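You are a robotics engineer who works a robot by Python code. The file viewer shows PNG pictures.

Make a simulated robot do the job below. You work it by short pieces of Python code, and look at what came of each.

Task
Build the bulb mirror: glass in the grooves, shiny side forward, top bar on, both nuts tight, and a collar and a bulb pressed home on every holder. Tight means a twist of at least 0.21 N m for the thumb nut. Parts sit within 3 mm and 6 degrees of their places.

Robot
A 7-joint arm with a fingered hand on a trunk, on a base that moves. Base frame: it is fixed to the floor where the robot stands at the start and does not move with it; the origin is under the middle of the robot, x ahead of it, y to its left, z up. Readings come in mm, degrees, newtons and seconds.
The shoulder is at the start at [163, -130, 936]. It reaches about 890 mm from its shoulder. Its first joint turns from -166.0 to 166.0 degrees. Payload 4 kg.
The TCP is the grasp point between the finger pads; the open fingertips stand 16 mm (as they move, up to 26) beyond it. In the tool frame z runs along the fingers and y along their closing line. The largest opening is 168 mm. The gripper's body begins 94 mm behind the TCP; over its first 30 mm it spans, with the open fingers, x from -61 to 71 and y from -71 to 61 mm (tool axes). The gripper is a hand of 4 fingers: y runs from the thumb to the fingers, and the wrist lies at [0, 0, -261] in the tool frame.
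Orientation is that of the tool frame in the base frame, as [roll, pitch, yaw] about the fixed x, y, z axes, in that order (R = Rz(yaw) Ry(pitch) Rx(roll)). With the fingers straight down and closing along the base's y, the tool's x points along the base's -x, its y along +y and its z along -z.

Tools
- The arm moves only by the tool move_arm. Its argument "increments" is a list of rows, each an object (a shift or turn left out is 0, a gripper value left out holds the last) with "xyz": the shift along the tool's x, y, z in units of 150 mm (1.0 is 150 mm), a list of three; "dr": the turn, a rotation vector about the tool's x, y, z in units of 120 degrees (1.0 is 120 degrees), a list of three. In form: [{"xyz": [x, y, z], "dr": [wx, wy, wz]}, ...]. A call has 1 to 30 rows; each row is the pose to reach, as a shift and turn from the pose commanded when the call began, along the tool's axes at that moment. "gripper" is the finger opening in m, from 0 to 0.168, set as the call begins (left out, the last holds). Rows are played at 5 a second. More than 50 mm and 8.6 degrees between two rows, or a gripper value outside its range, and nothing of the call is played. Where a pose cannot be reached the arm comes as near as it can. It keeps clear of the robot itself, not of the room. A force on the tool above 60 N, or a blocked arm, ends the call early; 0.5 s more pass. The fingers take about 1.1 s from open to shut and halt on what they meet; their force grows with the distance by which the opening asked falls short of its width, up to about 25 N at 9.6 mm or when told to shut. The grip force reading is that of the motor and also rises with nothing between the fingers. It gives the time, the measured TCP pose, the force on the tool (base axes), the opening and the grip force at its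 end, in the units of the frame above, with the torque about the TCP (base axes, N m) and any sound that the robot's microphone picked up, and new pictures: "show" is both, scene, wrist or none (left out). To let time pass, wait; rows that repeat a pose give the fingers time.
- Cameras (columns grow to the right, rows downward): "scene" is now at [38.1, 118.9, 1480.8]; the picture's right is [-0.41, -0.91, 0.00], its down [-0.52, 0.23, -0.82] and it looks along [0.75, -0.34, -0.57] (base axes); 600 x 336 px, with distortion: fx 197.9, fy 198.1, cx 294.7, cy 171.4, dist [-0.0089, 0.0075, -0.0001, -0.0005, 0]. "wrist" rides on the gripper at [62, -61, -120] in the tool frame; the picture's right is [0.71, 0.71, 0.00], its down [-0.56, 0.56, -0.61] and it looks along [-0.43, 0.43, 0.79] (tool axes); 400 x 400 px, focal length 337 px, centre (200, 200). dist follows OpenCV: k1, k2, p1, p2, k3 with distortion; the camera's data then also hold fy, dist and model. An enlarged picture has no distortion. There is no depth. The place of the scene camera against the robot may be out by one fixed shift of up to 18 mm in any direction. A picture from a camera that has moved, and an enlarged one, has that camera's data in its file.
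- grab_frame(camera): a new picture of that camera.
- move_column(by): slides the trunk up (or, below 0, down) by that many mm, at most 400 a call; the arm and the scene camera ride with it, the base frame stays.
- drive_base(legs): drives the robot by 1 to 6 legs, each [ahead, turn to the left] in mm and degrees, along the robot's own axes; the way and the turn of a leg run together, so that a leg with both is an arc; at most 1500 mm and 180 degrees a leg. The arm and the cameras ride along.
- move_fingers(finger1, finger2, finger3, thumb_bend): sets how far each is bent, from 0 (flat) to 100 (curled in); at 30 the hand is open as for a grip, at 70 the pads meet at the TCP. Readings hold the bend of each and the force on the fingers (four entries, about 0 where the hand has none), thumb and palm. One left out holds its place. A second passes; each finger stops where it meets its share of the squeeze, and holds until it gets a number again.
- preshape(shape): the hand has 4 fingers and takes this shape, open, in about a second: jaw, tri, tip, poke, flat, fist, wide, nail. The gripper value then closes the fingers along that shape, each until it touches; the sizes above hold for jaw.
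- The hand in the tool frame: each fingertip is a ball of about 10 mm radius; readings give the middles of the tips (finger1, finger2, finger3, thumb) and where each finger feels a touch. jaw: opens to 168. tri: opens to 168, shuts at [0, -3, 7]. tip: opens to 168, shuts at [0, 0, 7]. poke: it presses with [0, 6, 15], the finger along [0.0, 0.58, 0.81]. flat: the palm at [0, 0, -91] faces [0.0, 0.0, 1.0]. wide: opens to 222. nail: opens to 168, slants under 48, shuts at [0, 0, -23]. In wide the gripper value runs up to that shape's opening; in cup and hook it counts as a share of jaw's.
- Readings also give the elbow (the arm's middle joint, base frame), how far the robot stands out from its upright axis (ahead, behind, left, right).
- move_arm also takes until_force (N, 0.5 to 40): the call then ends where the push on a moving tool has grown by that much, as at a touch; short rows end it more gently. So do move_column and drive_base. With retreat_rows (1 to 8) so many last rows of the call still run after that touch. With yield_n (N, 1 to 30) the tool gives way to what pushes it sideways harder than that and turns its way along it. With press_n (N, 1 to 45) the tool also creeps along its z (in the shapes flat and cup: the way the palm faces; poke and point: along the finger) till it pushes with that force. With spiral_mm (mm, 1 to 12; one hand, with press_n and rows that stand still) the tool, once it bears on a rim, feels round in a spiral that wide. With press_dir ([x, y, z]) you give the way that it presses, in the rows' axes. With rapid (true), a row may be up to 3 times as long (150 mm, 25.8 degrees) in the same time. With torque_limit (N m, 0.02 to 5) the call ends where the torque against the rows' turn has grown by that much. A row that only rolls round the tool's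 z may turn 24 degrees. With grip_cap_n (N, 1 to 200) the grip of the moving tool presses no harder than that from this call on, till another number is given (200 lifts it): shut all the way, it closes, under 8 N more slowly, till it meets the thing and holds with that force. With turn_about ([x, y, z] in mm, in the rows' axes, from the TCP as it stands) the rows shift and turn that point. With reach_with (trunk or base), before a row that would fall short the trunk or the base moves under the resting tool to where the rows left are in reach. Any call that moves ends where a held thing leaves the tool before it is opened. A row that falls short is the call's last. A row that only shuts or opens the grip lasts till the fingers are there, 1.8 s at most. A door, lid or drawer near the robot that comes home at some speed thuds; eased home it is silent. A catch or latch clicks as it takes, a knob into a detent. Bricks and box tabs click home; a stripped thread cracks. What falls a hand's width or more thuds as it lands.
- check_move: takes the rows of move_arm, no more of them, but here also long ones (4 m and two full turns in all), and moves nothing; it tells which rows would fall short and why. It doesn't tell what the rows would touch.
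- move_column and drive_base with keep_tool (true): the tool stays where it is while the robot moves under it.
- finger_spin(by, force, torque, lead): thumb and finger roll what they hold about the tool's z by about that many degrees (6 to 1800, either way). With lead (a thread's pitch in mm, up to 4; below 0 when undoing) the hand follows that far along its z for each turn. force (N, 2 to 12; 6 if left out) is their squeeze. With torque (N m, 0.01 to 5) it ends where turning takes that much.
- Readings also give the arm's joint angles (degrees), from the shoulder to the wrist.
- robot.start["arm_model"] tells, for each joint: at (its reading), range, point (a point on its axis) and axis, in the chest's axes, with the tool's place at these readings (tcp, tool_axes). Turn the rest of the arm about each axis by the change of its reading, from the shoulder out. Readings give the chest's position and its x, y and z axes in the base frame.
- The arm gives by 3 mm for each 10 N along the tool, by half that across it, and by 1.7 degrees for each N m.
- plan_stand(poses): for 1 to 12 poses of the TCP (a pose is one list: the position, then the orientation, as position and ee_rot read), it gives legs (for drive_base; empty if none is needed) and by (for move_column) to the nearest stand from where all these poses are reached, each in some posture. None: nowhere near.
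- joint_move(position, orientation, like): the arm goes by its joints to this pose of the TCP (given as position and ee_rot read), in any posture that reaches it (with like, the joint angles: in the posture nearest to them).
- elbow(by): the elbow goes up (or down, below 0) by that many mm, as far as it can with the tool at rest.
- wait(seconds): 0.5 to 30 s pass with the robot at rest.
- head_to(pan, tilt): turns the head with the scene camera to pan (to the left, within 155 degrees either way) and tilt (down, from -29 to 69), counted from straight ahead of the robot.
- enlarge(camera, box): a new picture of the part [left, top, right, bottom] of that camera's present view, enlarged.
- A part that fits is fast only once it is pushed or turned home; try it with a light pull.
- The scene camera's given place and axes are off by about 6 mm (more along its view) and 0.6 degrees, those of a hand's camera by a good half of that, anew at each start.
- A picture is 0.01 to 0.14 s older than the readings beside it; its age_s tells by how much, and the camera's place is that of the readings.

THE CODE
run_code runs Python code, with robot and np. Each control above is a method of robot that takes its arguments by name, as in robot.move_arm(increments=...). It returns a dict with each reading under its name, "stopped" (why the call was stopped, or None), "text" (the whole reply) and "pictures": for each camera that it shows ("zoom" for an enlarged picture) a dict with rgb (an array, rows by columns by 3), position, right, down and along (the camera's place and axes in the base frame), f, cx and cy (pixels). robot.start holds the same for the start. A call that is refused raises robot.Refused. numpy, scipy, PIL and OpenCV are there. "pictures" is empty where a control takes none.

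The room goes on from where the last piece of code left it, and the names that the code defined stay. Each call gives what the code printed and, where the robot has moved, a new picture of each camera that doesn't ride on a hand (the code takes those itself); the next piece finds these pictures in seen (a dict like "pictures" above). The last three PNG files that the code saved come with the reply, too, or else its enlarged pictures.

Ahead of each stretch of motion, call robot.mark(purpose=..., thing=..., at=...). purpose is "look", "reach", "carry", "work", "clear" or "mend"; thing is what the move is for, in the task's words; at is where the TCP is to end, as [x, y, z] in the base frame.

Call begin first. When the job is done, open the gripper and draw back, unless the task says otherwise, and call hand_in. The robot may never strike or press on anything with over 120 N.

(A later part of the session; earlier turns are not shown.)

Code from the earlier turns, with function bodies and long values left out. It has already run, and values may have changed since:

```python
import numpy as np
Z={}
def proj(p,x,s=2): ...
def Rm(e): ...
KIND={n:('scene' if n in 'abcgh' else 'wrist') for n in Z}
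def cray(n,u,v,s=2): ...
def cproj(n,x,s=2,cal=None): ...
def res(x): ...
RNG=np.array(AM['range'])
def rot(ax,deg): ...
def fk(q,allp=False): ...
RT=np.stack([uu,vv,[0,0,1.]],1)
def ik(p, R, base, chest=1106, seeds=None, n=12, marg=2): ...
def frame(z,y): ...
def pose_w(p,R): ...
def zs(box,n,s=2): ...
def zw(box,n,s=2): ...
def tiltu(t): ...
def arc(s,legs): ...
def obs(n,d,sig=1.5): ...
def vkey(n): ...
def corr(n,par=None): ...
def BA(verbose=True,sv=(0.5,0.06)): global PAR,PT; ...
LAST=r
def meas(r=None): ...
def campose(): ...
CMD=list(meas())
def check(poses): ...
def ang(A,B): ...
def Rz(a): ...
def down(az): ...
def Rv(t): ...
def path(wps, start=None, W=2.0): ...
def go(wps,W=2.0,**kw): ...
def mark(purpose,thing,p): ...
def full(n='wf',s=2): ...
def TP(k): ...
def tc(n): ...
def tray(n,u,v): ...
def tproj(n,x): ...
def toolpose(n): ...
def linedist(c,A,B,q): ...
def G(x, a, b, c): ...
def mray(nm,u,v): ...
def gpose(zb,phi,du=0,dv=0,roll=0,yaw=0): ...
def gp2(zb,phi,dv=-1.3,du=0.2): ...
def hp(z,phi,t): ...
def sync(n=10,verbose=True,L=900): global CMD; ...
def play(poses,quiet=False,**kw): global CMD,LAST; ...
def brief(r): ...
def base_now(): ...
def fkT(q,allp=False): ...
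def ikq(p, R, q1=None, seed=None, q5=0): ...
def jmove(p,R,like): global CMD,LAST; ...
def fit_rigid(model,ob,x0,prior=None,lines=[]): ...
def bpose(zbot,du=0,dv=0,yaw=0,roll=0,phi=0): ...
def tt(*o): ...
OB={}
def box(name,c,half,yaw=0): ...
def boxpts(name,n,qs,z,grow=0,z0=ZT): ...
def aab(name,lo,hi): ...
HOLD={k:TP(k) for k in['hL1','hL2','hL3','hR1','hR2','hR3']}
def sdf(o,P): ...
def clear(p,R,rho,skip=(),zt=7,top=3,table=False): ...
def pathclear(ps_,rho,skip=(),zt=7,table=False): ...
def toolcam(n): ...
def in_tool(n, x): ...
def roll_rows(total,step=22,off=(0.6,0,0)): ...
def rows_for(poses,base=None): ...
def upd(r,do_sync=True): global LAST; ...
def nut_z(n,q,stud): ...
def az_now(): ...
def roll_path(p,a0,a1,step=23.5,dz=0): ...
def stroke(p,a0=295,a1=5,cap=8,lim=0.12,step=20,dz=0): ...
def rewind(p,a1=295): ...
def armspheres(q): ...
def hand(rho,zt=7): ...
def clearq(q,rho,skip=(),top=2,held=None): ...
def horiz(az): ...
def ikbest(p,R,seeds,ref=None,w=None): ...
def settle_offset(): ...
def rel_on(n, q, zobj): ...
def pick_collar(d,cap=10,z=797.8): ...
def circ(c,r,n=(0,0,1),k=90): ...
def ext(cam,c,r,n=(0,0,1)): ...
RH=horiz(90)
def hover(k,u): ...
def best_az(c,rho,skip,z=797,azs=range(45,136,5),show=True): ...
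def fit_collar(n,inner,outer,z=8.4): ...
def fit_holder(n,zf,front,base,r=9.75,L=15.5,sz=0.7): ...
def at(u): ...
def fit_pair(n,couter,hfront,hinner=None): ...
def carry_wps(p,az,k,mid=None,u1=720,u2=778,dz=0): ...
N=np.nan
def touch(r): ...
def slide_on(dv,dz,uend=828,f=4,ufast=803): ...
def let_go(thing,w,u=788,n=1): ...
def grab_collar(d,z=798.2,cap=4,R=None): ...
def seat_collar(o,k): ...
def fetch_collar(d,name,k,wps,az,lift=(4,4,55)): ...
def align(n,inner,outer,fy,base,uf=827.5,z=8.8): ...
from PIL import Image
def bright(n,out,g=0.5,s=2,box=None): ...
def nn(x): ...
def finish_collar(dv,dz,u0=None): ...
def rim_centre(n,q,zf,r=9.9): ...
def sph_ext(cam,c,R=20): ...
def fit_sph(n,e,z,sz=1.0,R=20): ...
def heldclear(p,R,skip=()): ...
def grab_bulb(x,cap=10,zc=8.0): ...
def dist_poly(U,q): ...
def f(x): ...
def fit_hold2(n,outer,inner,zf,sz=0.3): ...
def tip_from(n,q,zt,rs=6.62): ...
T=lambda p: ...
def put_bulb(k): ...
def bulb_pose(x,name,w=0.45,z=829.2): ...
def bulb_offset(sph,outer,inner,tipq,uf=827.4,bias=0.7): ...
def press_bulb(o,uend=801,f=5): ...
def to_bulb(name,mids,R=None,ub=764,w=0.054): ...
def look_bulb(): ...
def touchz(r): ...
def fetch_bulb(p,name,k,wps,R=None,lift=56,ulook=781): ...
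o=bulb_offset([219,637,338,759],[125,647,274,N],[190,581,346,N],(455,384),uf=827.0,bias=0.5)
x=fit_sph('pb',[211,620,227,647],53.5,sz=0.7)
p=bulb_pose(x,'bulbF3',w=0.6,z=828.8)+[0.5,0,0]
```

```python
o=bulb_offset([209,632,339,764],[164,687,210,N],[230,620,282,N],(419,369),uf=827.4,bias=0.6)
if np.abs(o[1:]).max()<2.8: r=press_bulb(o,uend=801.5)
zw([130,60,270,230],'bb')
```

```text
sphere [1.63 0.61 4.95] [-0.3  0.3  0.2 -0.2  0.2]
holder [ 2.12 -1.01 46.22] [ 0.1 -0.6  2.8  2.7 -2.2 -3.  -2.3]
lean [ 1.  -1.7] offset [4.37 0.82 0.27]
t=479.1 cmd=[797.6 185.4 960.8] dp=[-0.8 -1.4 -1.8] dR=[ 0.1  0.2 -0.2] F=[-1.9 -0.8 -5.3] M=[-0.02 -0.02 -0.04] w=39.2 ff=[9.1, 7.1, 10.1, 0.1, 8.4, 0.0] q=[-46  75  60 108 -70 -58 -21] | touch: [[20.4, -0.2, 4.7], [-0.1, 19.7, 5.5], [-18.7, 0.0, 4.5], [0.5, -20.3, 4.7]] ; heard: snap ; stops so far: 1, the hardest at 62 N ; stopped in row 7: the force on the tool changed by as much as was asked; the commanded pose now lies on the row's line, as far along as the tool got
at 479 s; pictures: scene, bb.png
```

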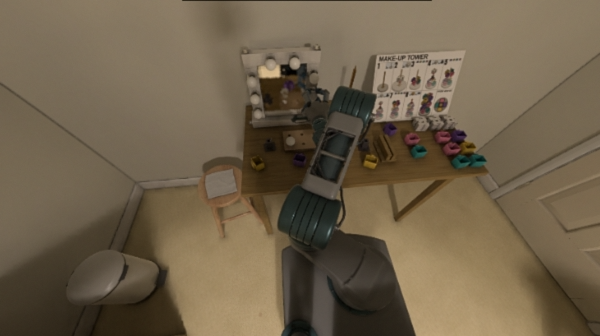

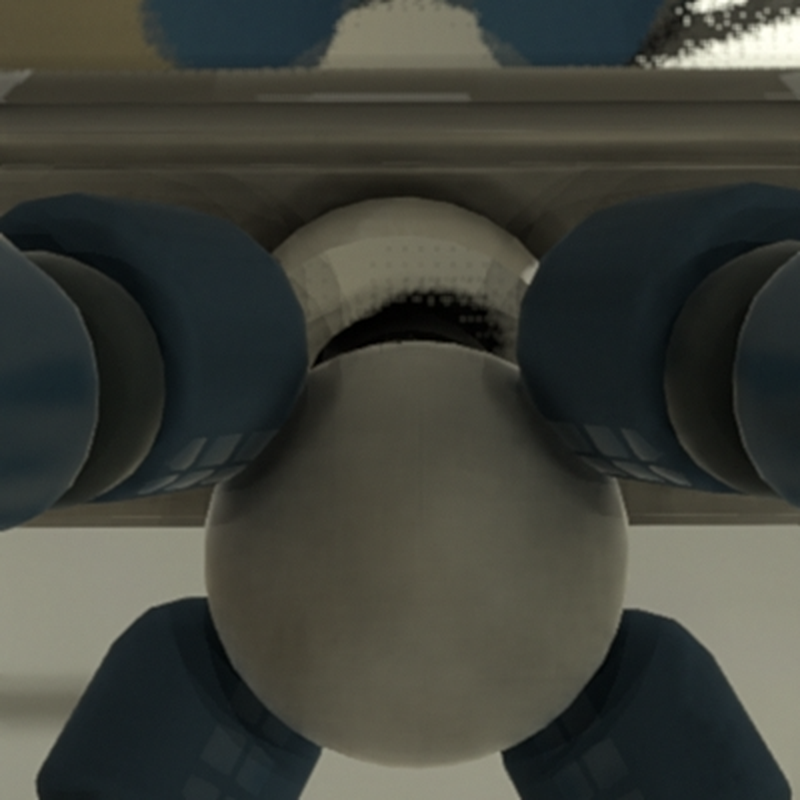

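```python
put_bulb('hR2');BASE,CH=base_now();print(BASE,CH)
cD=TP('colD');best_az(cD,32.5,('colD',),z=798.2,azs=range(46,136,2));az=90
p0=CMD[0]-[0.8,0.2,1.0];p1=np.r_[764,p0[1:]]
pc=[(p0,RH)]*2+path([(p1,RH,16)],start=(p0,RH),W=1.8)
pD=np.r_[cD[:2],842]
wD=[(np.array([735,184,958.]),Rv(78)@down(90),40),(np.array([650,178,925.]),Rv(33)@down(90),46),(pD+[3,0,45],Rv(3)@down(az),46),(pD,down(az),30)]
ps=path(wD,start=pc[-1],W=2.5);print(len(ps),check(pc[-1:]+ps)[:300]);print(pathclear(ps,33,skip=('colD',)))
pp=np.r_[cD[:2],798.2]
w2=[(pp+[0,0,55],Rv(3)@down(az),30),(np.array([680,180,895.]),Rv(42)@down(90),46),(np.array([755,185,884.]),Rv(84)@down(90),40),(hover('hR1',786),RH,25),(hover('hR1',801),RH,12)]
p2=path(w2,start=(pp,down(az)),W=2.2)
print(len(p2),check(pc[-1:]+ps[1::2]+[(pp,down(az))]+p2+[(hover('hR1',824),RH)])[:900])
for p,R in p2+[(hover('hR1',824),RH)]: print(p.round(),clear(p,R,27,skip=('colD','hR1'),top=2))
q,e=ikq(hover('hR1',801),RH,seed=[-46,75,60,108,-70,-58,-21],q5=-75);print(q.round(),e,clearq(q,28,top=5));print(RNG.T)
```

```text
(np.float64(37.97716883753912), np.float64(173.77892463439014), np.float64(-0.8917312720513936)) 1084.2
[(90, ('tray', -1.2)), (88, ('tray', -2.2)), (92, ('tray', -2.2)), (86, ('tray', -3.1))]
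15 every row is in reach
fingertips at the last pose, as now bent (base frame): [[650.0, -37.0, 836.0], [635.0, -74.0, 837.0], [602.0, -59.0, 836.0], [613.0, -24.0, 836.0]]
[('bhR2', 18.2), ('bhR3', 42.5), 0]
17 every row is in reach
fingertips at the last pose, as now bent (base frame): [[849.0, -100.0, 901.0], [834.0, -136.0, 900.0], [836.0, -135.0, 863.0], [849.0, -101.0, 862.0]]
[602. 174. 805.] [('tray', 4.5), ('purple1', 22.4)]
[602. 174. 824.] [('tray', 16.6), ('purple1', 26.6)]
[606. 174. 846.] [('tray', 34.3), ('purple1', 35.1)]
[617. 175. 861.] [('purple1', 42.8), ('tray', 48.8)]
[633. 176. 870.] [('purple1', 49.4), ('tray', 52.6)]
[649. 178. 878.] [('tray', 54.8), ('purple1', 59.3)]
[665. 179. 887.] [('tray', 61.1), ('purple1', 68.3)]
[680. 180. 892.] [('tray', 64.9), ('purple1', 69.5)]
[695. 181. 893.] [('tray', 64.4), ('purple1', 68.3)]
[709. 182. 891.] [('bulbF4', 57.7), ('tray', 60.1)]
[723. 183. 889.] [('bulbF4', 48.7), ('tray', 52.7)]
[737. 184. 887.] [('tray', 42.9), ('bulbF4', 44.1)]
[753. 185. 885.] [('tray', 34.1), ('bhR2', 43.0)]
[772. 185. 882.] [('tray', 27.4), ('bulbF4', 33.8)]
[789. 185. 881.] [('bulbF4', 23.0), ('tray', 24.1)]
[798. 185. 881.] [('bulbF4', 21.0), ('tray', 23.4)]
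[801. 185. 881.] [('bulbF4', 21.1), ('tray', 23.4)]
[824. 185. 881.] [('postR', 3.0), ('glass', 15.0)]
[-47.  76.  78.  93. -75. -59. -28.] 4.16003893115045e-13 [('hR1', 17.5), ('bulbF4', 21.1), ('tray', 22.9), ('postR', 26.0), ('bhR2', 27.9)]
[[-164. -135.  -84.    2.  -84. -115. -172.]
 [ 164.  135.  118.  147.   84.  115.  172.]]
at 479 s; pictures: scene
```

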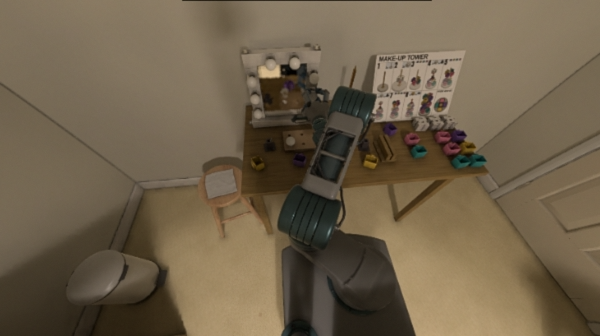

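```python
mark('clear','bulb',p1);r=play(pc,gripper=0.054)
zw([130,40,270,210],'db')
mark('reach','collar',np.r_[cD[:2],798.2])
ps=path(wD,W=2.5);t=check(ps);print(t[:25])
if t.startswith('every'): r=play(ps,gripper=0.042)
zw([140,55,260,175],'pD');full('fD')
```

```text
t=480.8 cmd=[764.  185.2 959.8] dp=[-0.8  1.2  0.5] dR=[0.1 0.2 0. ] F=[-0.2  0.2  0.2] M=[ 0.03 -0.01  0.01] w=53.1 ff=[0.0, 0.0, 0.1, 0.1, 0.1, 0.1] q=[-53  86  61 110 -77 -55 -29] | stops so far: 1, the hardest at 62 N
every row is in reach
fin
t=484.0 cmd=[601.7 173.9 842. ] dp=[-0.9  0.5 -0.4] dR=[ 0.  -0.1  0.1] F=[-0.1  0.5  0.4] M=[-0.02  0.02  0.02] w=42.9 ff=[0.0, 0.0, 0.1, 0.0, 0.0, 0.0] q=[-35  48  29 109   0  42  31] | stops so far: 1, the hardest at 62 N
at 484 s; pictures: scene, db.png, pD.png, fD.png
```

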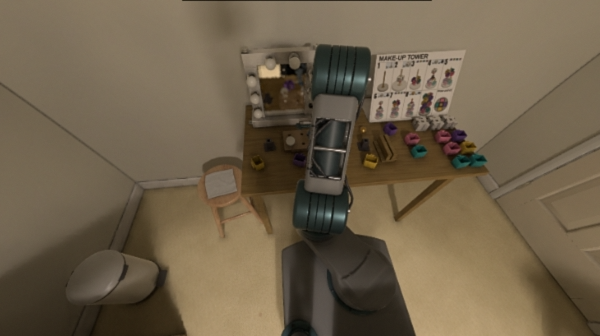

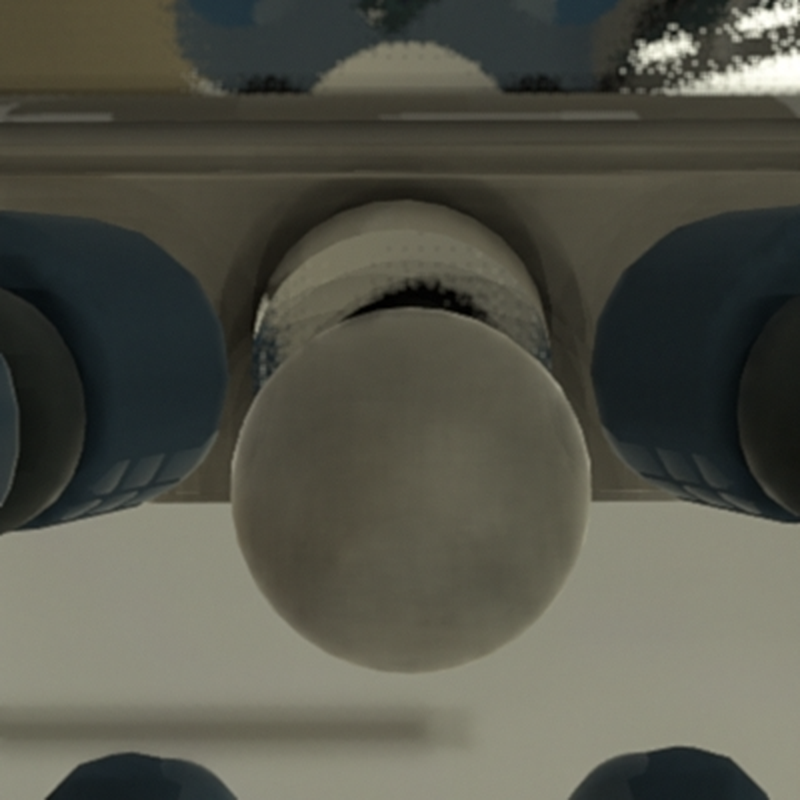

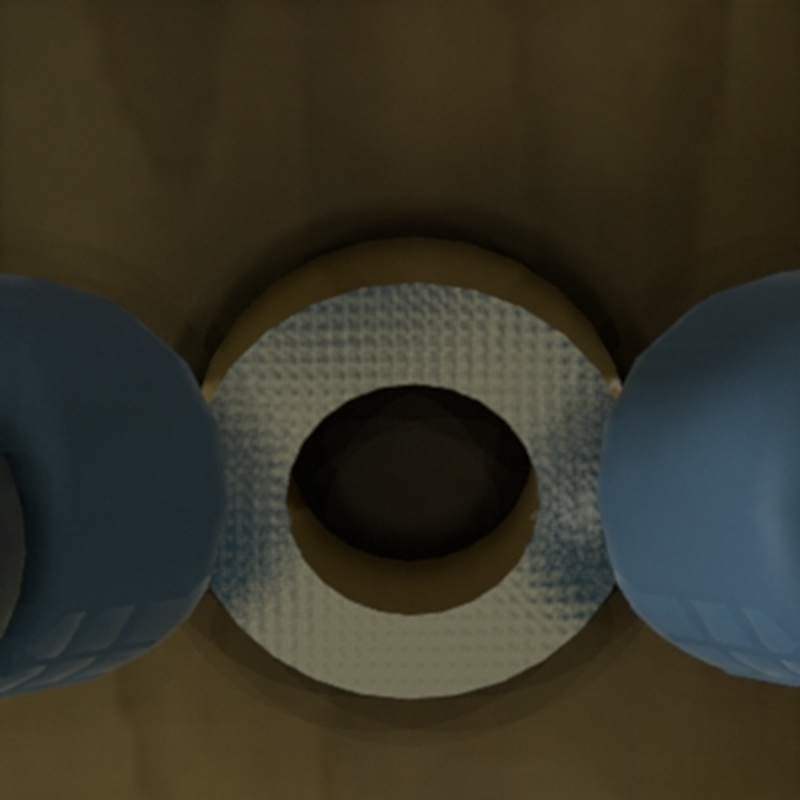

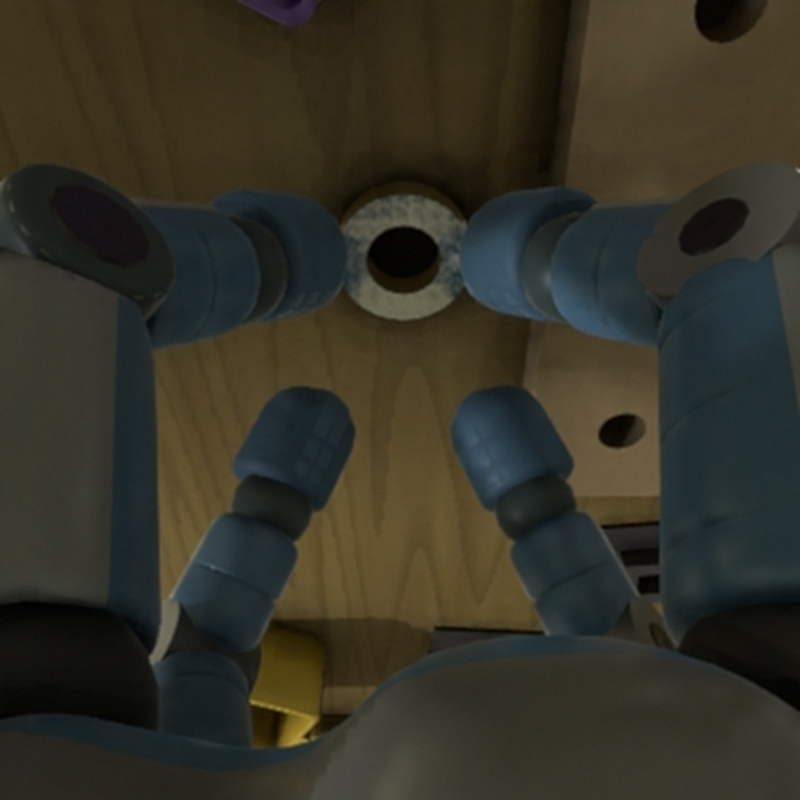

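```python
d=rel_on('pD',(412.5,499.5),789.8);print(d)
for q in [(588,5),(566,180),(543,335),(538,380)]: print('top edge',(rel_on('fD',q,800)-d).round(1))
for q in [(571,5),(553,175),(529,335),(523,380)]: print('bottom edge',(rel_on('fD',q,781)-d).round(1))
print(LAST['fingertips'])
```

```text
[  0.62343375   0.21325489 -52.19861926]
top edge [38.1 63.5 10.3]
top edge [39.2 26.4 10.3]
top edge [ 39.5 -18.2  10.3]
top edge [ 40.1 -34.2  10.3]
bottom edge [38.8 60.9 -8.7]
bottom edge [40.4 20.8 -8.7]
bottom edge [ 39.9 -30.4  -8.7]
bottom edge [ 40.1 -48.2  -8.7]
[[29.6, -0.7, 7.1], [-0.5, 30.8, 6.5], [-31.0, 1.0, 6.1], [0.0, -30.1, 6.3]]
at 484 s; pictures: none, as the robot has not moved
```

```python
r=fetch_collar(d+[-0.6,0,0],'colD','hR1',w2[1:],90,lift=(-1,0,55))
zw([140,65,260,225],'aD');zw([175,135,230,190],'aD2');bright('aD2','aD2',0.45)
```

```text
[('tray', 3.8), ('purple1', 21.8), 0]
t=485.5 cmd=[601.7 174.1 798.2] dp=[ 0.3 -0.5  0.2] dR=[ 0.  -0.1  0.1] F=[ 0.6 -0.4  0.9] M=[-0.01 -0.01  0.  ] w=42.9 ff=[0.0, 0.0, 0.1, 0.0, 0.0, 0.1] q=[-34  48  36 109   0  35  31] | stops so far: 1, the hardest at 62 N
t=486.7 cmd=[601.7 174.1 798.2] dp=[ 0.3 -0.6  0.3] dR=[ 0.  -0.1  0.1] F=[-0.1  0.2 -0.7] M=[-0.01  0.04 -0.01] w=34.4 ff=[3.7, 3.1, 3.5, 0.1, 2.6, 0.0] q=[-34  48  36 109   0  35  31] | mean force: [0.27, 0.27, 0.42] ; touch: [[18.7, 0.1, 7.8], [0.0, 19.4, 7.9], [-20.2, 0.0, 8.0], [0.1, -17.6, 7.9]] ; stops so far: 1, the hardest at 62 N
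t=490.4 cmd=[801.  185.1 881. ] dp=[ 0.1  0.5 -0.3] dR=[-0.   0.2  0.2] F=[-0.5  0.8  0.8] M=[-0.02  0.02  0.  ] w=34.7 ff=[2.9, 2.2, 2.5, 0.0, 2.4, 0.0] q=[-49  78  78  92 -72 -58 -24] | touch: [[18.0, -0.6, 9.2], [0.6, 18.2, 8.9], [-18.4, 0.1, 8.9], [0.8, -18.4, 9.7]] ; stops so far: 1, the hardest at 62 N
at 490 s; pictures: scene, aD.png, aD2.png
```

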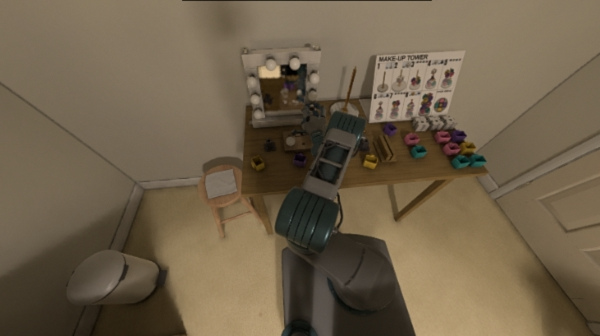

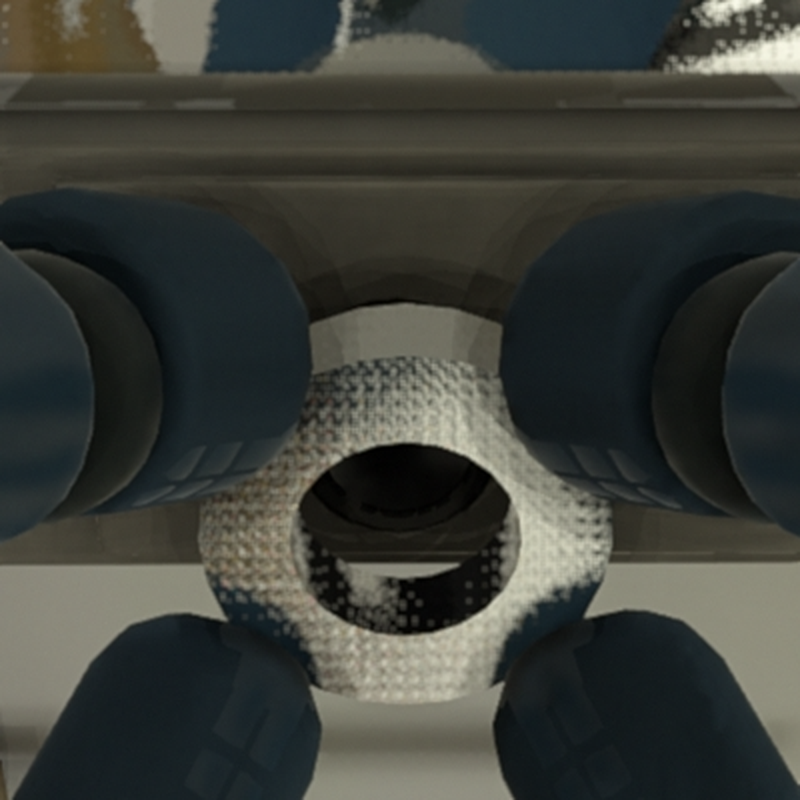

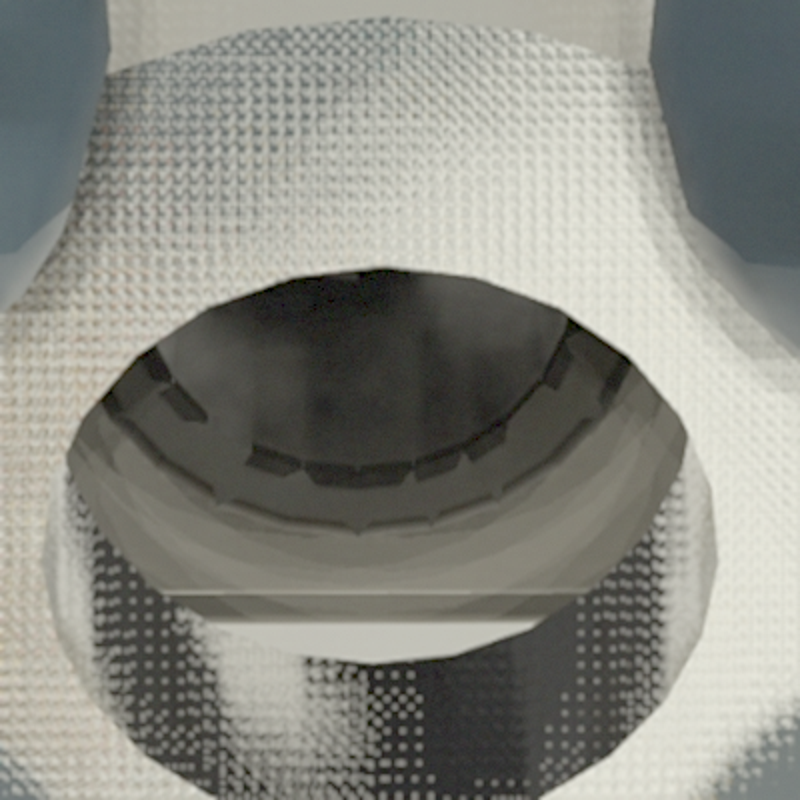

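```python
c=fit_collar('aD',[292,520,442,635],[199,612,357,703],z=9.1)
o=CMD[1]@(rim_centre('aD2',(358,533),26.0)-c);print(o)
if np.abs(o[1:]).max()<2: r=finish_collar(o[1],o[2],804)
zw([140,65,260,225],'bD')
```

```text
collar [ 0.39 -0.09  8.79] [-0.3 -0.2  1.5 -1.   0.   0.4 -0.3 -0.4 -0.6]
[17.21081343 -0.46368779 -0.65069524]
t=492.4 cmd=[822.1 184.6 880.3] dp=[-0.9 -0.5 -0.1] dR=[-0.   0.2  0.1] F=[-1.6  0.3  0.3] M=[ 0.01 -0.01  0.  ] w=35.2 ff=[3.3, 2.8, 2.6, 0.0, 3.0, 0.1] q=[-45  72  77  90 -67 -59 -19] | touch: [[18.0, 0.1, 9.2], [-0.2, 18.1, 8.9], [-19.2, 0.4, 9.0], [0.1, -17.9, 8.8]] ; stops so far: 1, the hardest at 62 N ; stopped in row 7: the force on the tool changed by as much as was asked; the commanded pose now lies on the row's line, as far along as the tool got
t=493.3 cmd=[824.6 184.6 880.3] dp=[-2.9 -0.6  0.3] dR=[0.  0.4 0.3] F=[-5.8  0.4 -0.5] M=[-0.04 -0.01  0.  ] w=35.2 ff=[3.9, 3.4, 3.5, 0.0, 3.8, 0.0] q=[-44  71  77  90 -67 -59 -19] | touch: [[17.8, -0.8, 7.7], [0.2, 18.2, 8.5], [-18.3, -0.1, 7.9], [-0.4, -17.8, 8.0]] ; stops so far: 1, the hardest at 62 N
at 493 s; pictures: scene, bD.png
```

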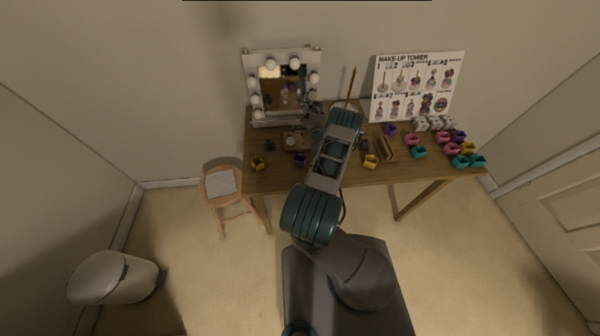

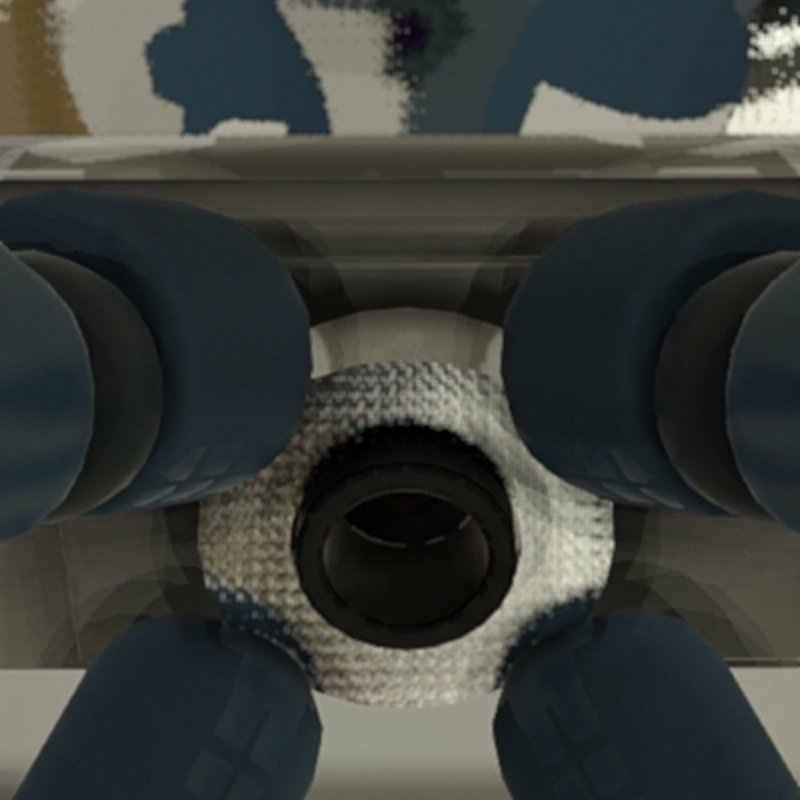

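```python
OB['cR1']=('cyl',np.array([836.5,185.1,880.5]),19,5,0)
b=OB['bulbF4'][1];pb=np.r_[b[:2],878]
p0=CMD[0]-[1.5,0,0];p1=np.r_[790,p0[1:]]
pc=[(p0,RH)]*2+path([(p1,RH,16)],start=(p0,RH),W=2.0)
wb=[(np.array([752,190,890.]),Rv(78)@down(90),35),(np.array([695,255,920.]),Rv(32)@down(90),46),(pb+[0,-2,30],Rv(2)@down(90),46),(pb,down(90),30)]
ps=path(wb,start=pc[-1],W=2.2);t=check(pc[-1:]+ps);c=pathclear(pc+ps,36.5,skip=('cR1','hR1','postR'));print(t[:200],c)
if t.startswith('every') and c[0][1]>8:
    mark('clear','collar',p1);r=play(pc,gripper=0.054)
    zw([140,65,260,225],'dD')
    mark('reach','bulb',np.r_[b[:2],829]);r=play(ps)
    zw([130,50,270,190],'pb');zs([230,30,340,160],'sb')
```

```text
every row is in reach
fingertips at the last pose, as now bent (base frame): [[755.0, 53.0, 872.0], [743.0, 19.0, 872.0], [709.0, 32.0, 872.0], [722.0, 65.0, 872.0]] [('base', 15.0), ('glass', 15.9), 0]
t=495.2 cmd=[790.  184.6 880.3] dp=[-0.3  1.1 -0.8] dR=[ 0.  -0.1  0.1] F=[ 1.1 -0.7 -0.4] M=[-0.03 -0.02  0.02] w=55.8 ff=[0.0, 0.0, 0.0, 0.1, 0.0, 0.1] q=[-51  82  79  92 -75 -57 -28] | stops so far: 1, the hardest at 62 N
t=498.4 cmd=[670.6 297.4 878. ] dp=[-0.8 -0.2  0.3] dR=[-0.1 -0.1  0. ] F=[-0.7 -1.  -0.3] M=[ 0.01 -0.03 -0.01] w=56.0 ff=[0.0, 0.0, 0.0, 0.0, 0.1, 0.0] q=[-39  35  37  88   0  55  48] | stops so far: 1, the hardest at 62 N
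at 498 s; pictures: scene, dD.png, pb.png, sb.png
```

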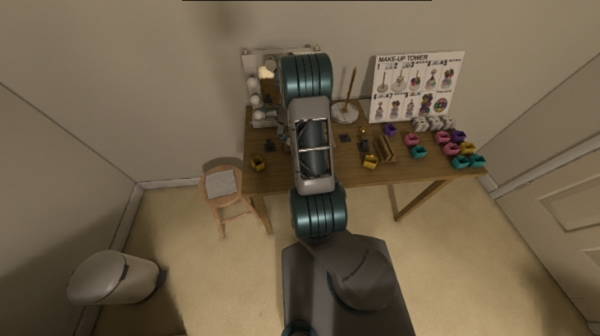

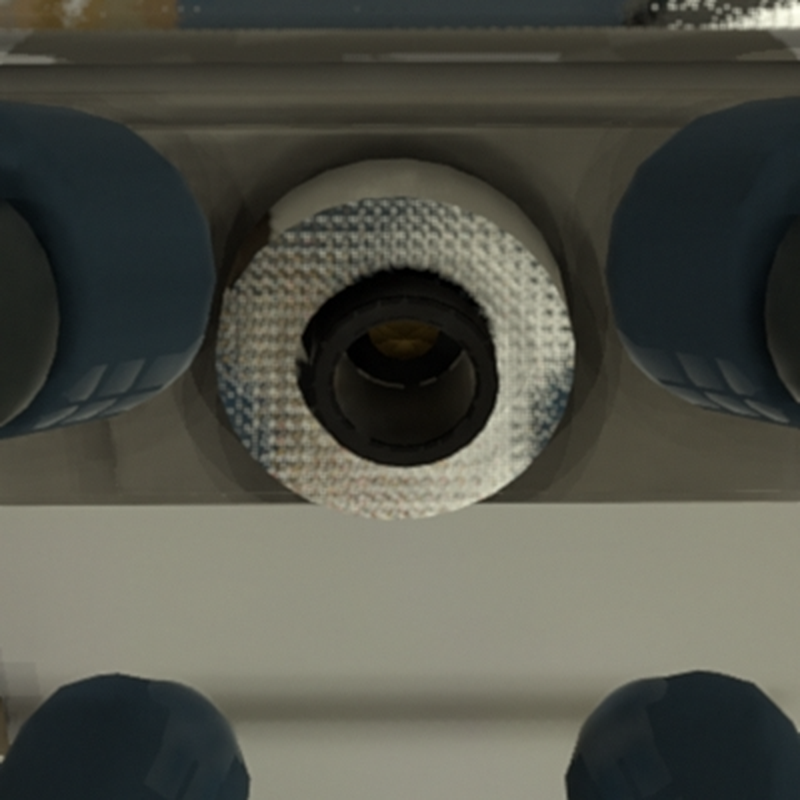

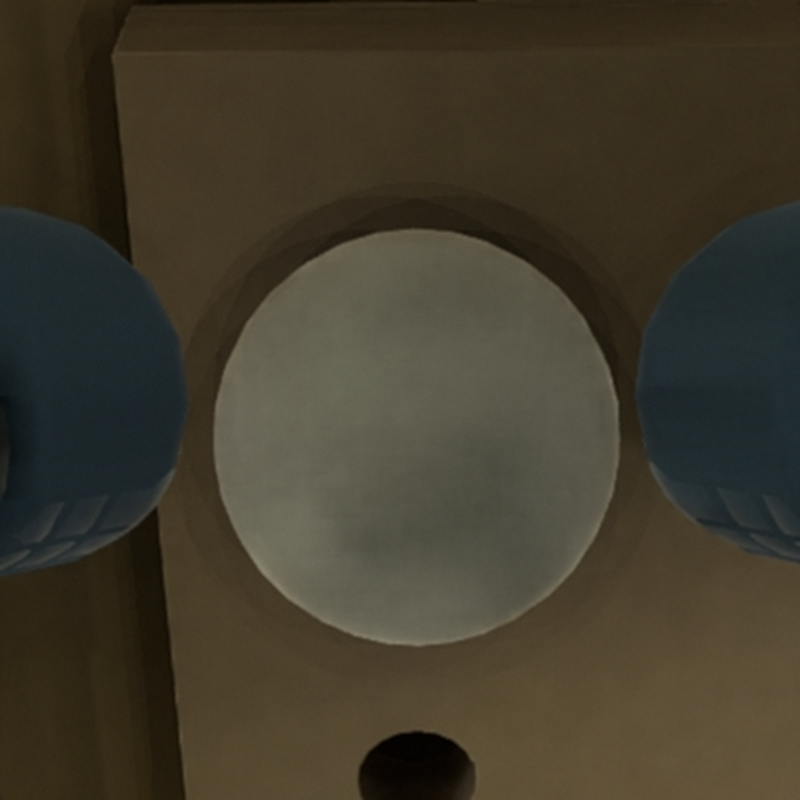

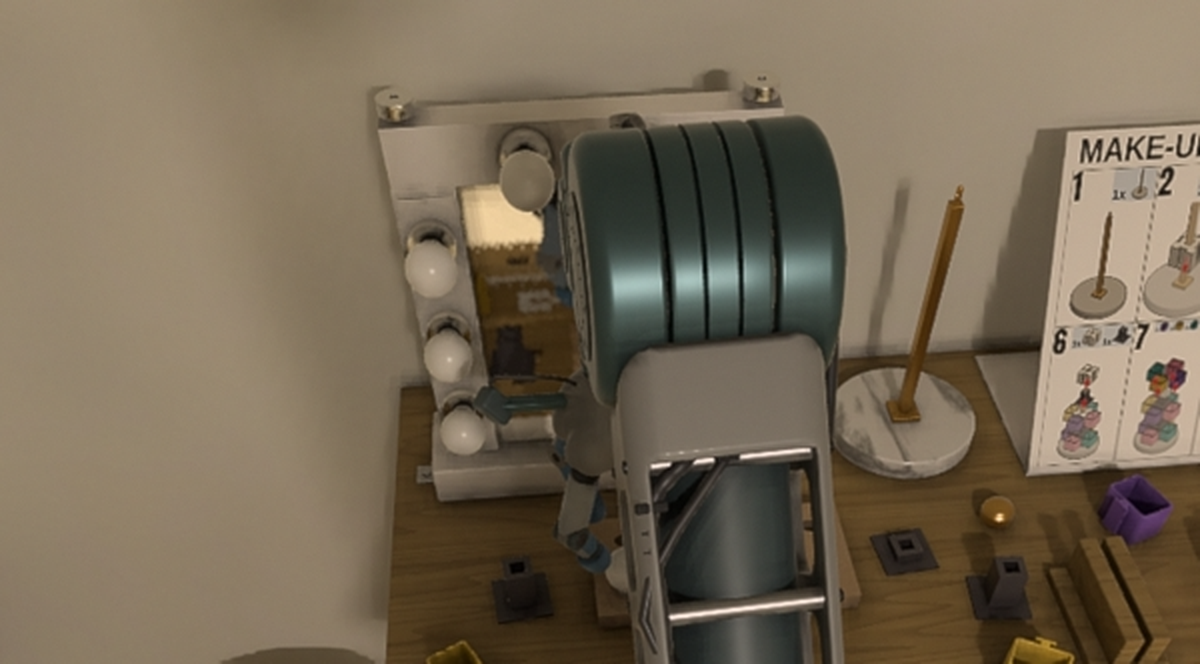

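```python
x=fit_sph('pb',[214,620,228,646],53.7,sz=0.7)
p=bulb_pose(x,'bulbF4',w=0.6,z=828.8)+[0.6,0,0]
r=fetch_bulb(p,'bulbF4','hR1',[(np.array([692,245,900.]),Rv(38)@down(90),46),(np.array([738,192,886.]),Rv(82)@down(90),40),(hover('hR1',769),RH,25)],ulook=780.5,lift=50)
look_bulb()
```

```text
sphere [ 1.76  0.33 54.54] [-1.   1.   0.3 -0.2  1.2]
seen [671.7  298.67] model [670.17 297.44]
[('tray', 14.3), ('purple1', 28.2), 0] [('postR', 14.5), ('glass', 31.8), 18]
t=499.6 cmd=[671.7 298.2 828.8] dp=[-0.3 -0.3 -0.8] dR=[ 0.1 -0.2 -0.2] F=[-0.1 -0.1  0.1] M=[-0.02 -0.03 -0.01] w=56.0 ff=[0.0, 0.1, 0.0, 0.0, 0.1, 0.1] q=[-40  37  43  88   0  49  48] | stops so far: 1, the hardest at 62 N
t=501.2 cmd=[671.7 298.2 828.8] dp=[-0.2 -0.2 -0.8] dR=[ 0.1 -0.1 -0.1] F=[-0.2 -0.4  0. ] M=[-0.01  0.02  0.02] w=37.0 ff=[7.9, 7.9, 7.8, 0.0, 8.6, 0.0] q=[-40  37  43  88   0  49  48] | mean force: [-0.2, 0.13, 0.27] ; touch: [[20.0, -0.4, 5.6], [-0.3, 20.2, 6.7], [-19.8, 1.0, 6.3], [-0.1, -20.1, 6.4]] ; stops so far: 1, the hardest at 62 N
t=505.5 cmd=[780.5 185.1 881. ] dp=[ 0.6 -0.7 -0.2] dR=[-0.2  0.1 -0.2] F=[ 0.2  0.4 -0.7] M=[ 0.01 -0.02  0.01] w=36.8 ff=[8.1, 8.0, 7.8, 0.1, 8.3, 0.0] q=[-53  85  78  93 -76 -56 -29] | touch: [[19.8, 0.4, 5.9], [0.0, 19.8, 6.0], [-20.0, -0.5, 6.0], [0.2, -20.0, 5.9]] ; stops so far: 1, the hardest at 62 N
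at 505 s; pictures: scene, gb.png, ab.png, ab2.png
```

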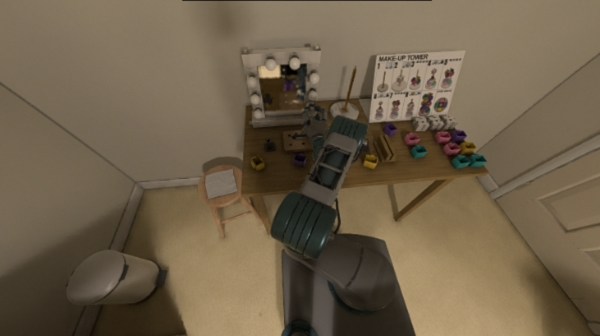

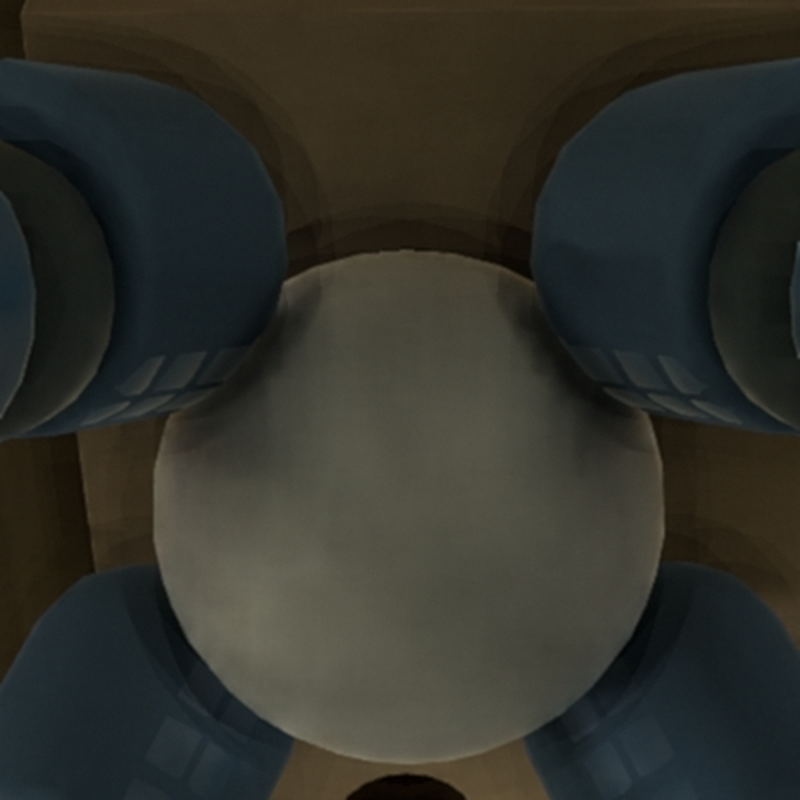

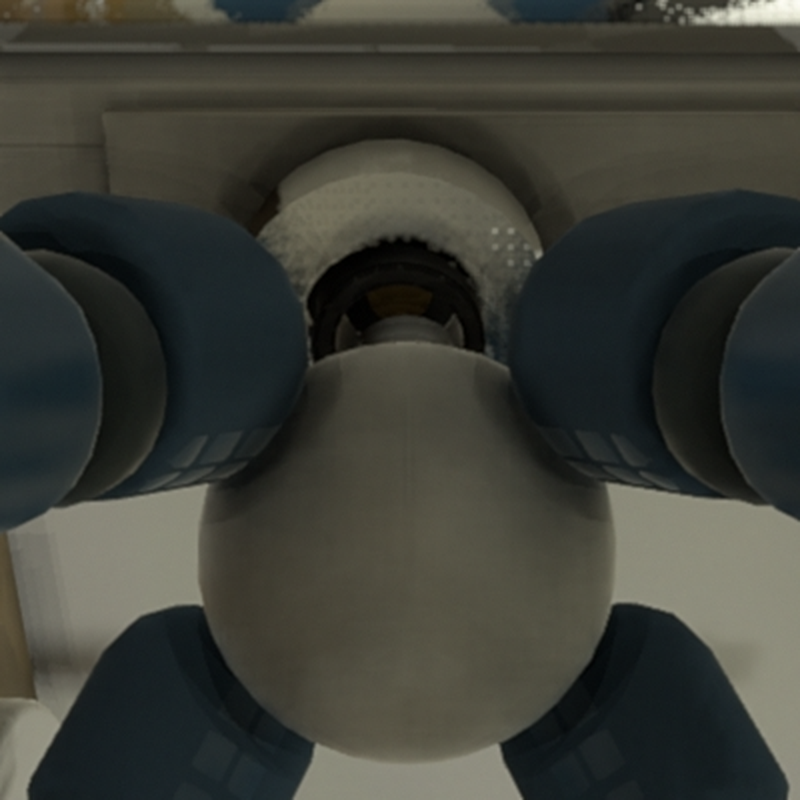

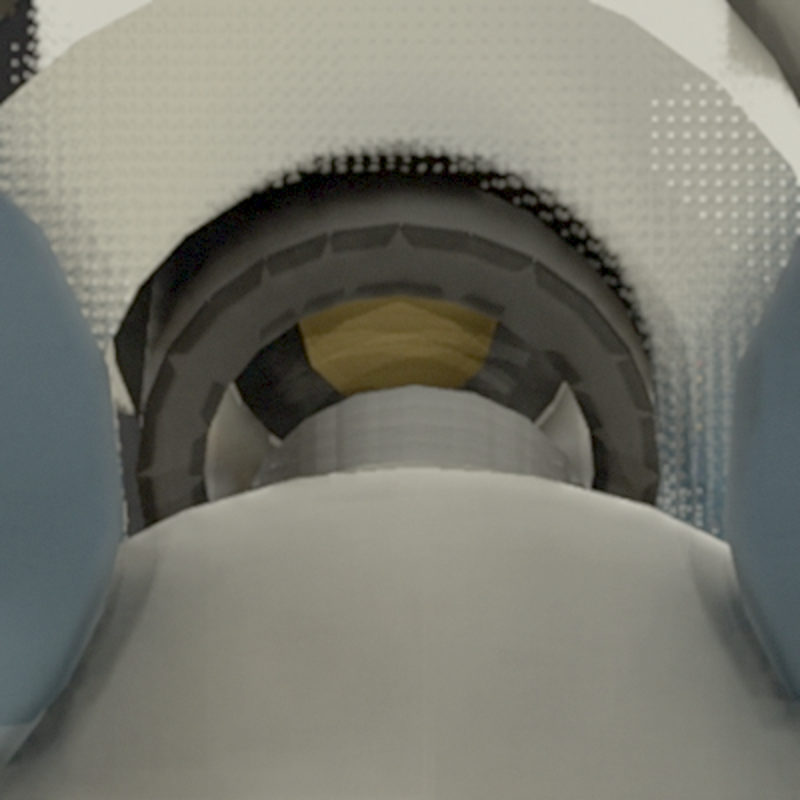

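```python
o=bulb_offset([199,616,342,763],[138,660,223,N],[204,594,295,N],(415,384),uf=827.4,bias=0.7)
if np.abs(o[1:]).max()<2.8: r=press_bulb(o,uend=801)
zw([130,60,270,230],'bb')
```

```text
sphere [0.12 0.41 6.13] [-1.2  1.2  0.4 -0.3  1.9]
holder [ 1.07 -1.37 46.18] [ 0.2 -0.2  2.9  2.7 -2.7 -3.1 -2.4]
lean [ 0.7 -0. ] offset [ 3.15  1.5  -0.58]
t=507.4 cmd=[795.7 185.9 880.4] dp=[ 0.6 -0.9 -1. ] dR=[-0.2  0.1 -0.2] F=[-1.8  0.2 -1.5] M=[-0.04 -0.01  0.01] w=37.6 ff=[8.1, 8.8, 8.7, 0.0, 9.5, 0.0] q=[-50  80  78  92 -73 -58 -26] | touch: [[19.9, -0.4, 6.7], [0.2, 19.3, 5.4], [-20.5, 0.0, 5.5], [-0.7, -20.1, 5.7]] ; heard: snap ; stops so far: 1, the hardest at 62 N ; stopped in row 7: the force on the tool changed by as much as was asked; the commanded pose now lies on the row's line, as far along as the tool got
at 507 s; pictures: scene, bb.png
```

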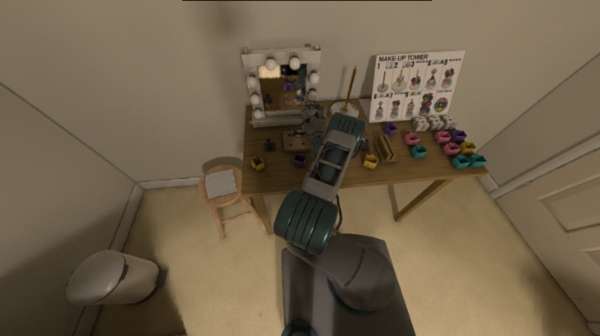

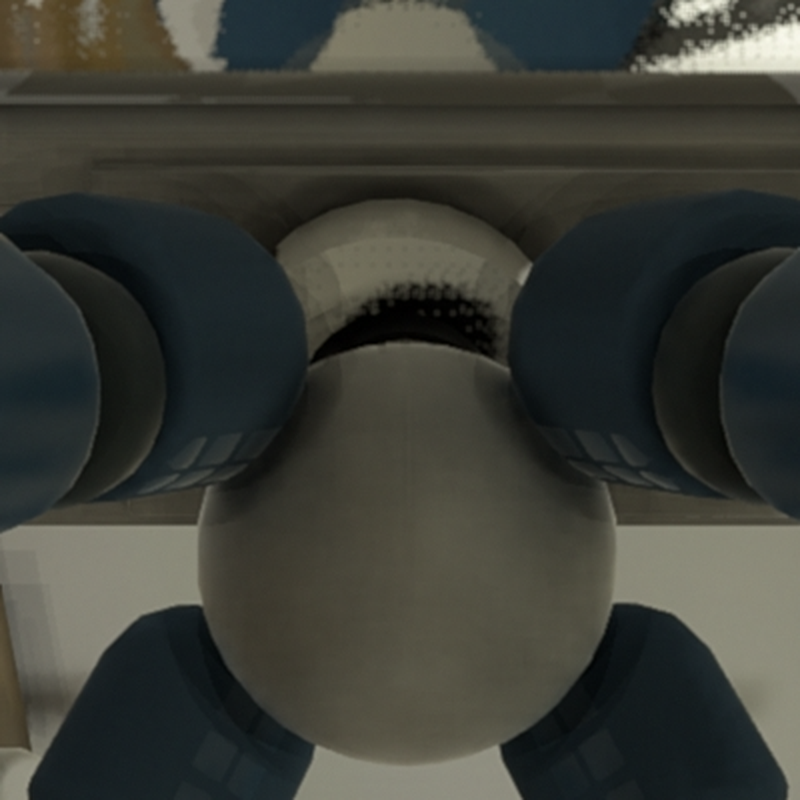

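```python
put_bulb('hR1')
p0=CMD[0]-[0.8,0.3,0];p1=np.r_[762,p0[1:]];pe=np.array([600,10,985.])
ps=[(p0,RH)]*2+path([(p1,RH,16),(np.array([715,165,905.]),Rv(75)@down(90),40),(pe,Rv(30)@down(90),46)],start=(p0,RH),W=2.0)
t=check(ps);print(t[:100],pathclear(ps,36.5,skip=('bhR1',)),[clear(p,R,36.5,top=1) for p,R in ps[:8]])
if t.startswith('every'):
    mark('clear','bulb',pe);r=play(ps,gripper=0.056)
zs([225,35,340,140],'fin');zs([225,95,500,200],'fin2')
```

```text
every row is in reach
fingertips at the last pose, as now bent (base frame): [[590.0, -191.0, 989.0] [('tray', 18.6), ('cR1', 25.2), 0] [[('bhR1', 6.8)], [('bhR1', 6.8)], [('bhR1', 7.0)], [('bhR1', 9.7)], [('bhR1', 18.1)], [('bhR1', 31.4)], [('bhR2', 48.5)], [('bhR2', 63.4)]]
t=511.3 cmd=[600.  10. 985.] dp=[-1.7 -0.4  1.2] dR=[-0.1 -0.1  0. ] F=[-0.1  0.2 -0.5] M=[-0.01  0.01  0.01] w=57.7 ff=[0.0, 0.0, 0.1, 0.1, 0.0, 0.0] q=[-32  85  11 113 -29  34  12] | stops so far: 1, the hardest at 62 N
at 511 s; pictures: scene, fin.png, fin2.png
```

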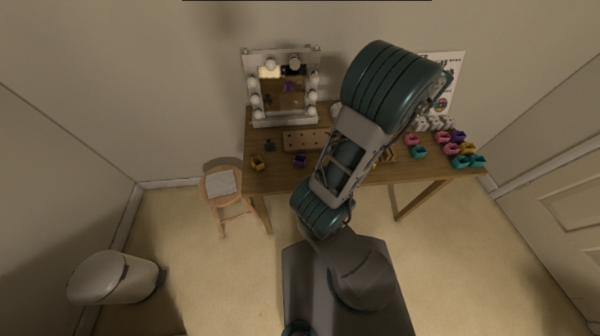

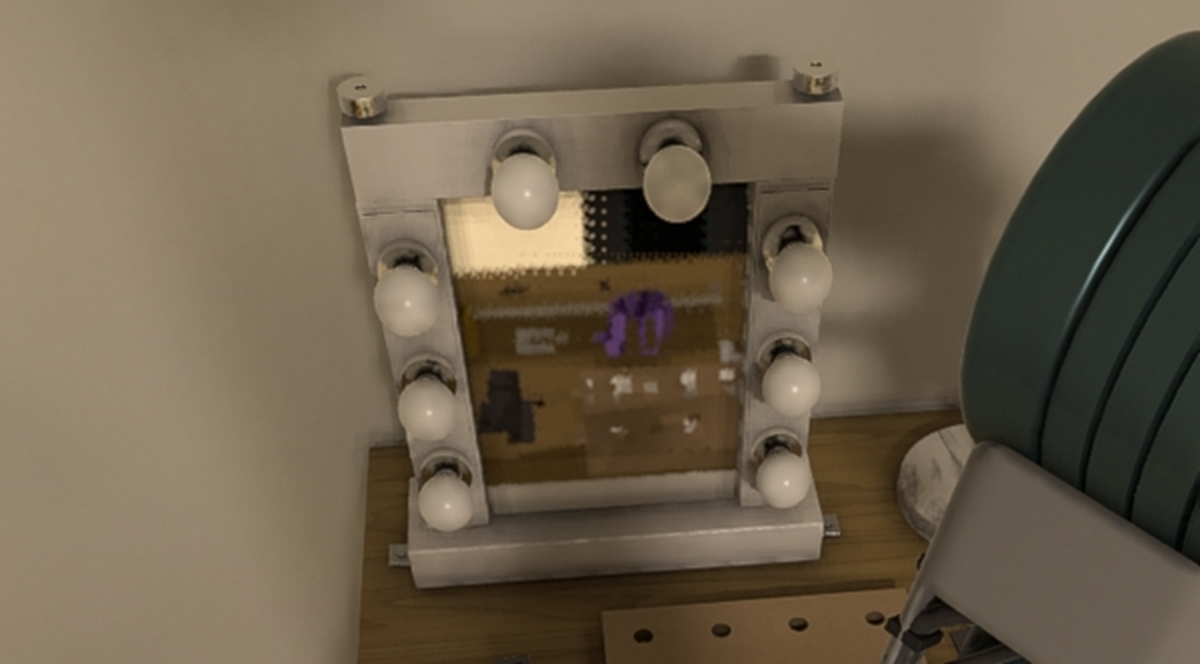

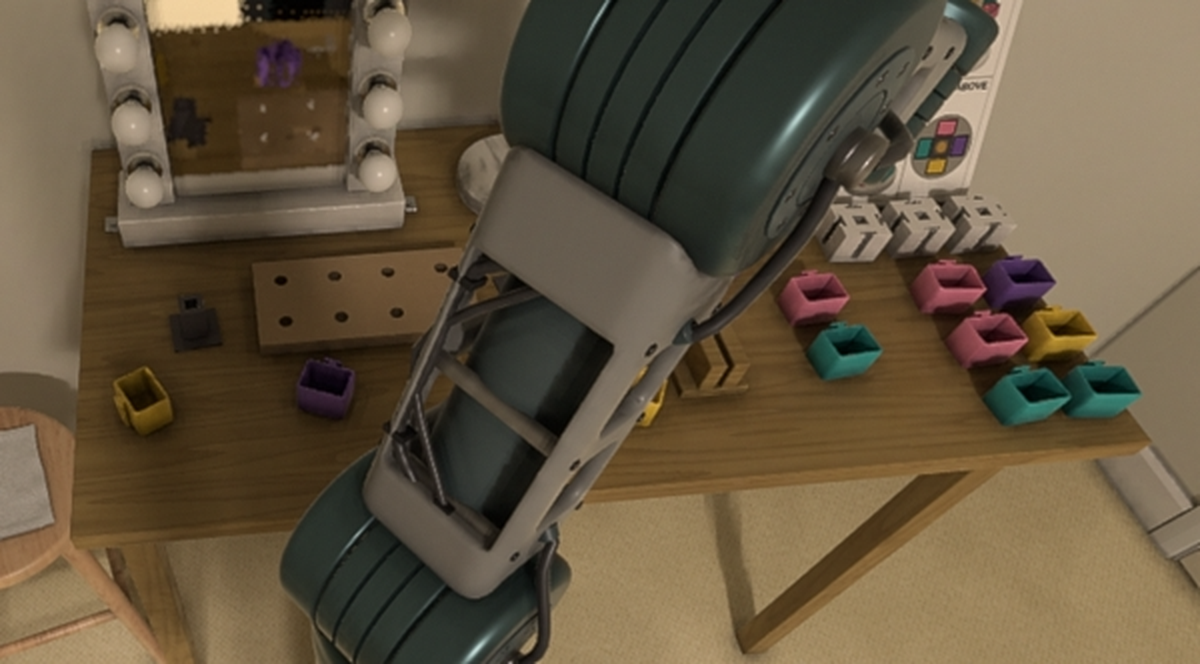

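```python
from PIL import ImageDraw
tiles=[]
pic=seen['scene']
for k in ['hTL','hTR','hL3','hR3','hL2','hR2','hL1','hR1']:
    h=HOLD[k].copy();face=843 if k[1]=='T' else 841.5
    c=RT@np.r_[820,h[1:]];q=c-np.array(pic['position']);u=pic['cx']+pic['f']*(q@pic['right'])/(q@pic['along']);v=pic['cy']+pic['f']*(q@pic['down'])/(q@pic['along'])
    box=[int(u-14),int(v-13),int(u+14),int(v+13)]
    z=robot.enlarge(camera='scene',box=box)['pictures']['zoom'];n='f'+k;Z[n]=z;KIND[n]='scene'
    a=(z['rgb']/255.)**0.75*255;im=Image.fromarray(a.astype(np.uint8)).resize((z['rgb'].shape[1]*2,z['rgb'].shape[0]*2),Image.BICUBIC);dr=ImageDraw.Draw(im);cs=tc(n)
    for uu,col in((face,'cyan'),(face-10,'lime')):
        for x in circ(np.r_[uu,h[1],h[2]-0.6],18.9,(1,0,0),36):
            p_=proj(cs,x);dr.ellipse([p_[0]-1.5,p_[1]-1.5,p_[0]+1.5,p_[1]+1.5],fill=col)
    cc=np.r_[face-39.3,h[1:]];vv=cc-cs['position'];D=np.linalg.norm(vv);nn_=vv/D
    for x in circ(cc-nn_*400/D,20*np.sqrt(1-400/D/D),nn_,36):
        p_=proj(cs,x);dr.ellipse([p_[0]-1.5,p_[1]-1.5,p_[0]+1.5,p_[1]+1.5],fill='red')
    w,hh=im.size;t=im.crop((w//2-332,0,w//2+332,hh)).resize((500,500));ImageDraw.Draw(t).text((5,5),k,fill='yellow');tiles.append(t)
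for j in range(2):
    S=Image.new('RGB',(1000,1000))
    for i in range(4): S.paste(tiles[4*j+i],((i%2)*500,(i//2)*500))
    S.save(f'chk{j}.png')
zs([236,38,326,70],'top')
```

```text
at 511 s; pictures: chk0.png, chk1.png, top.png
```

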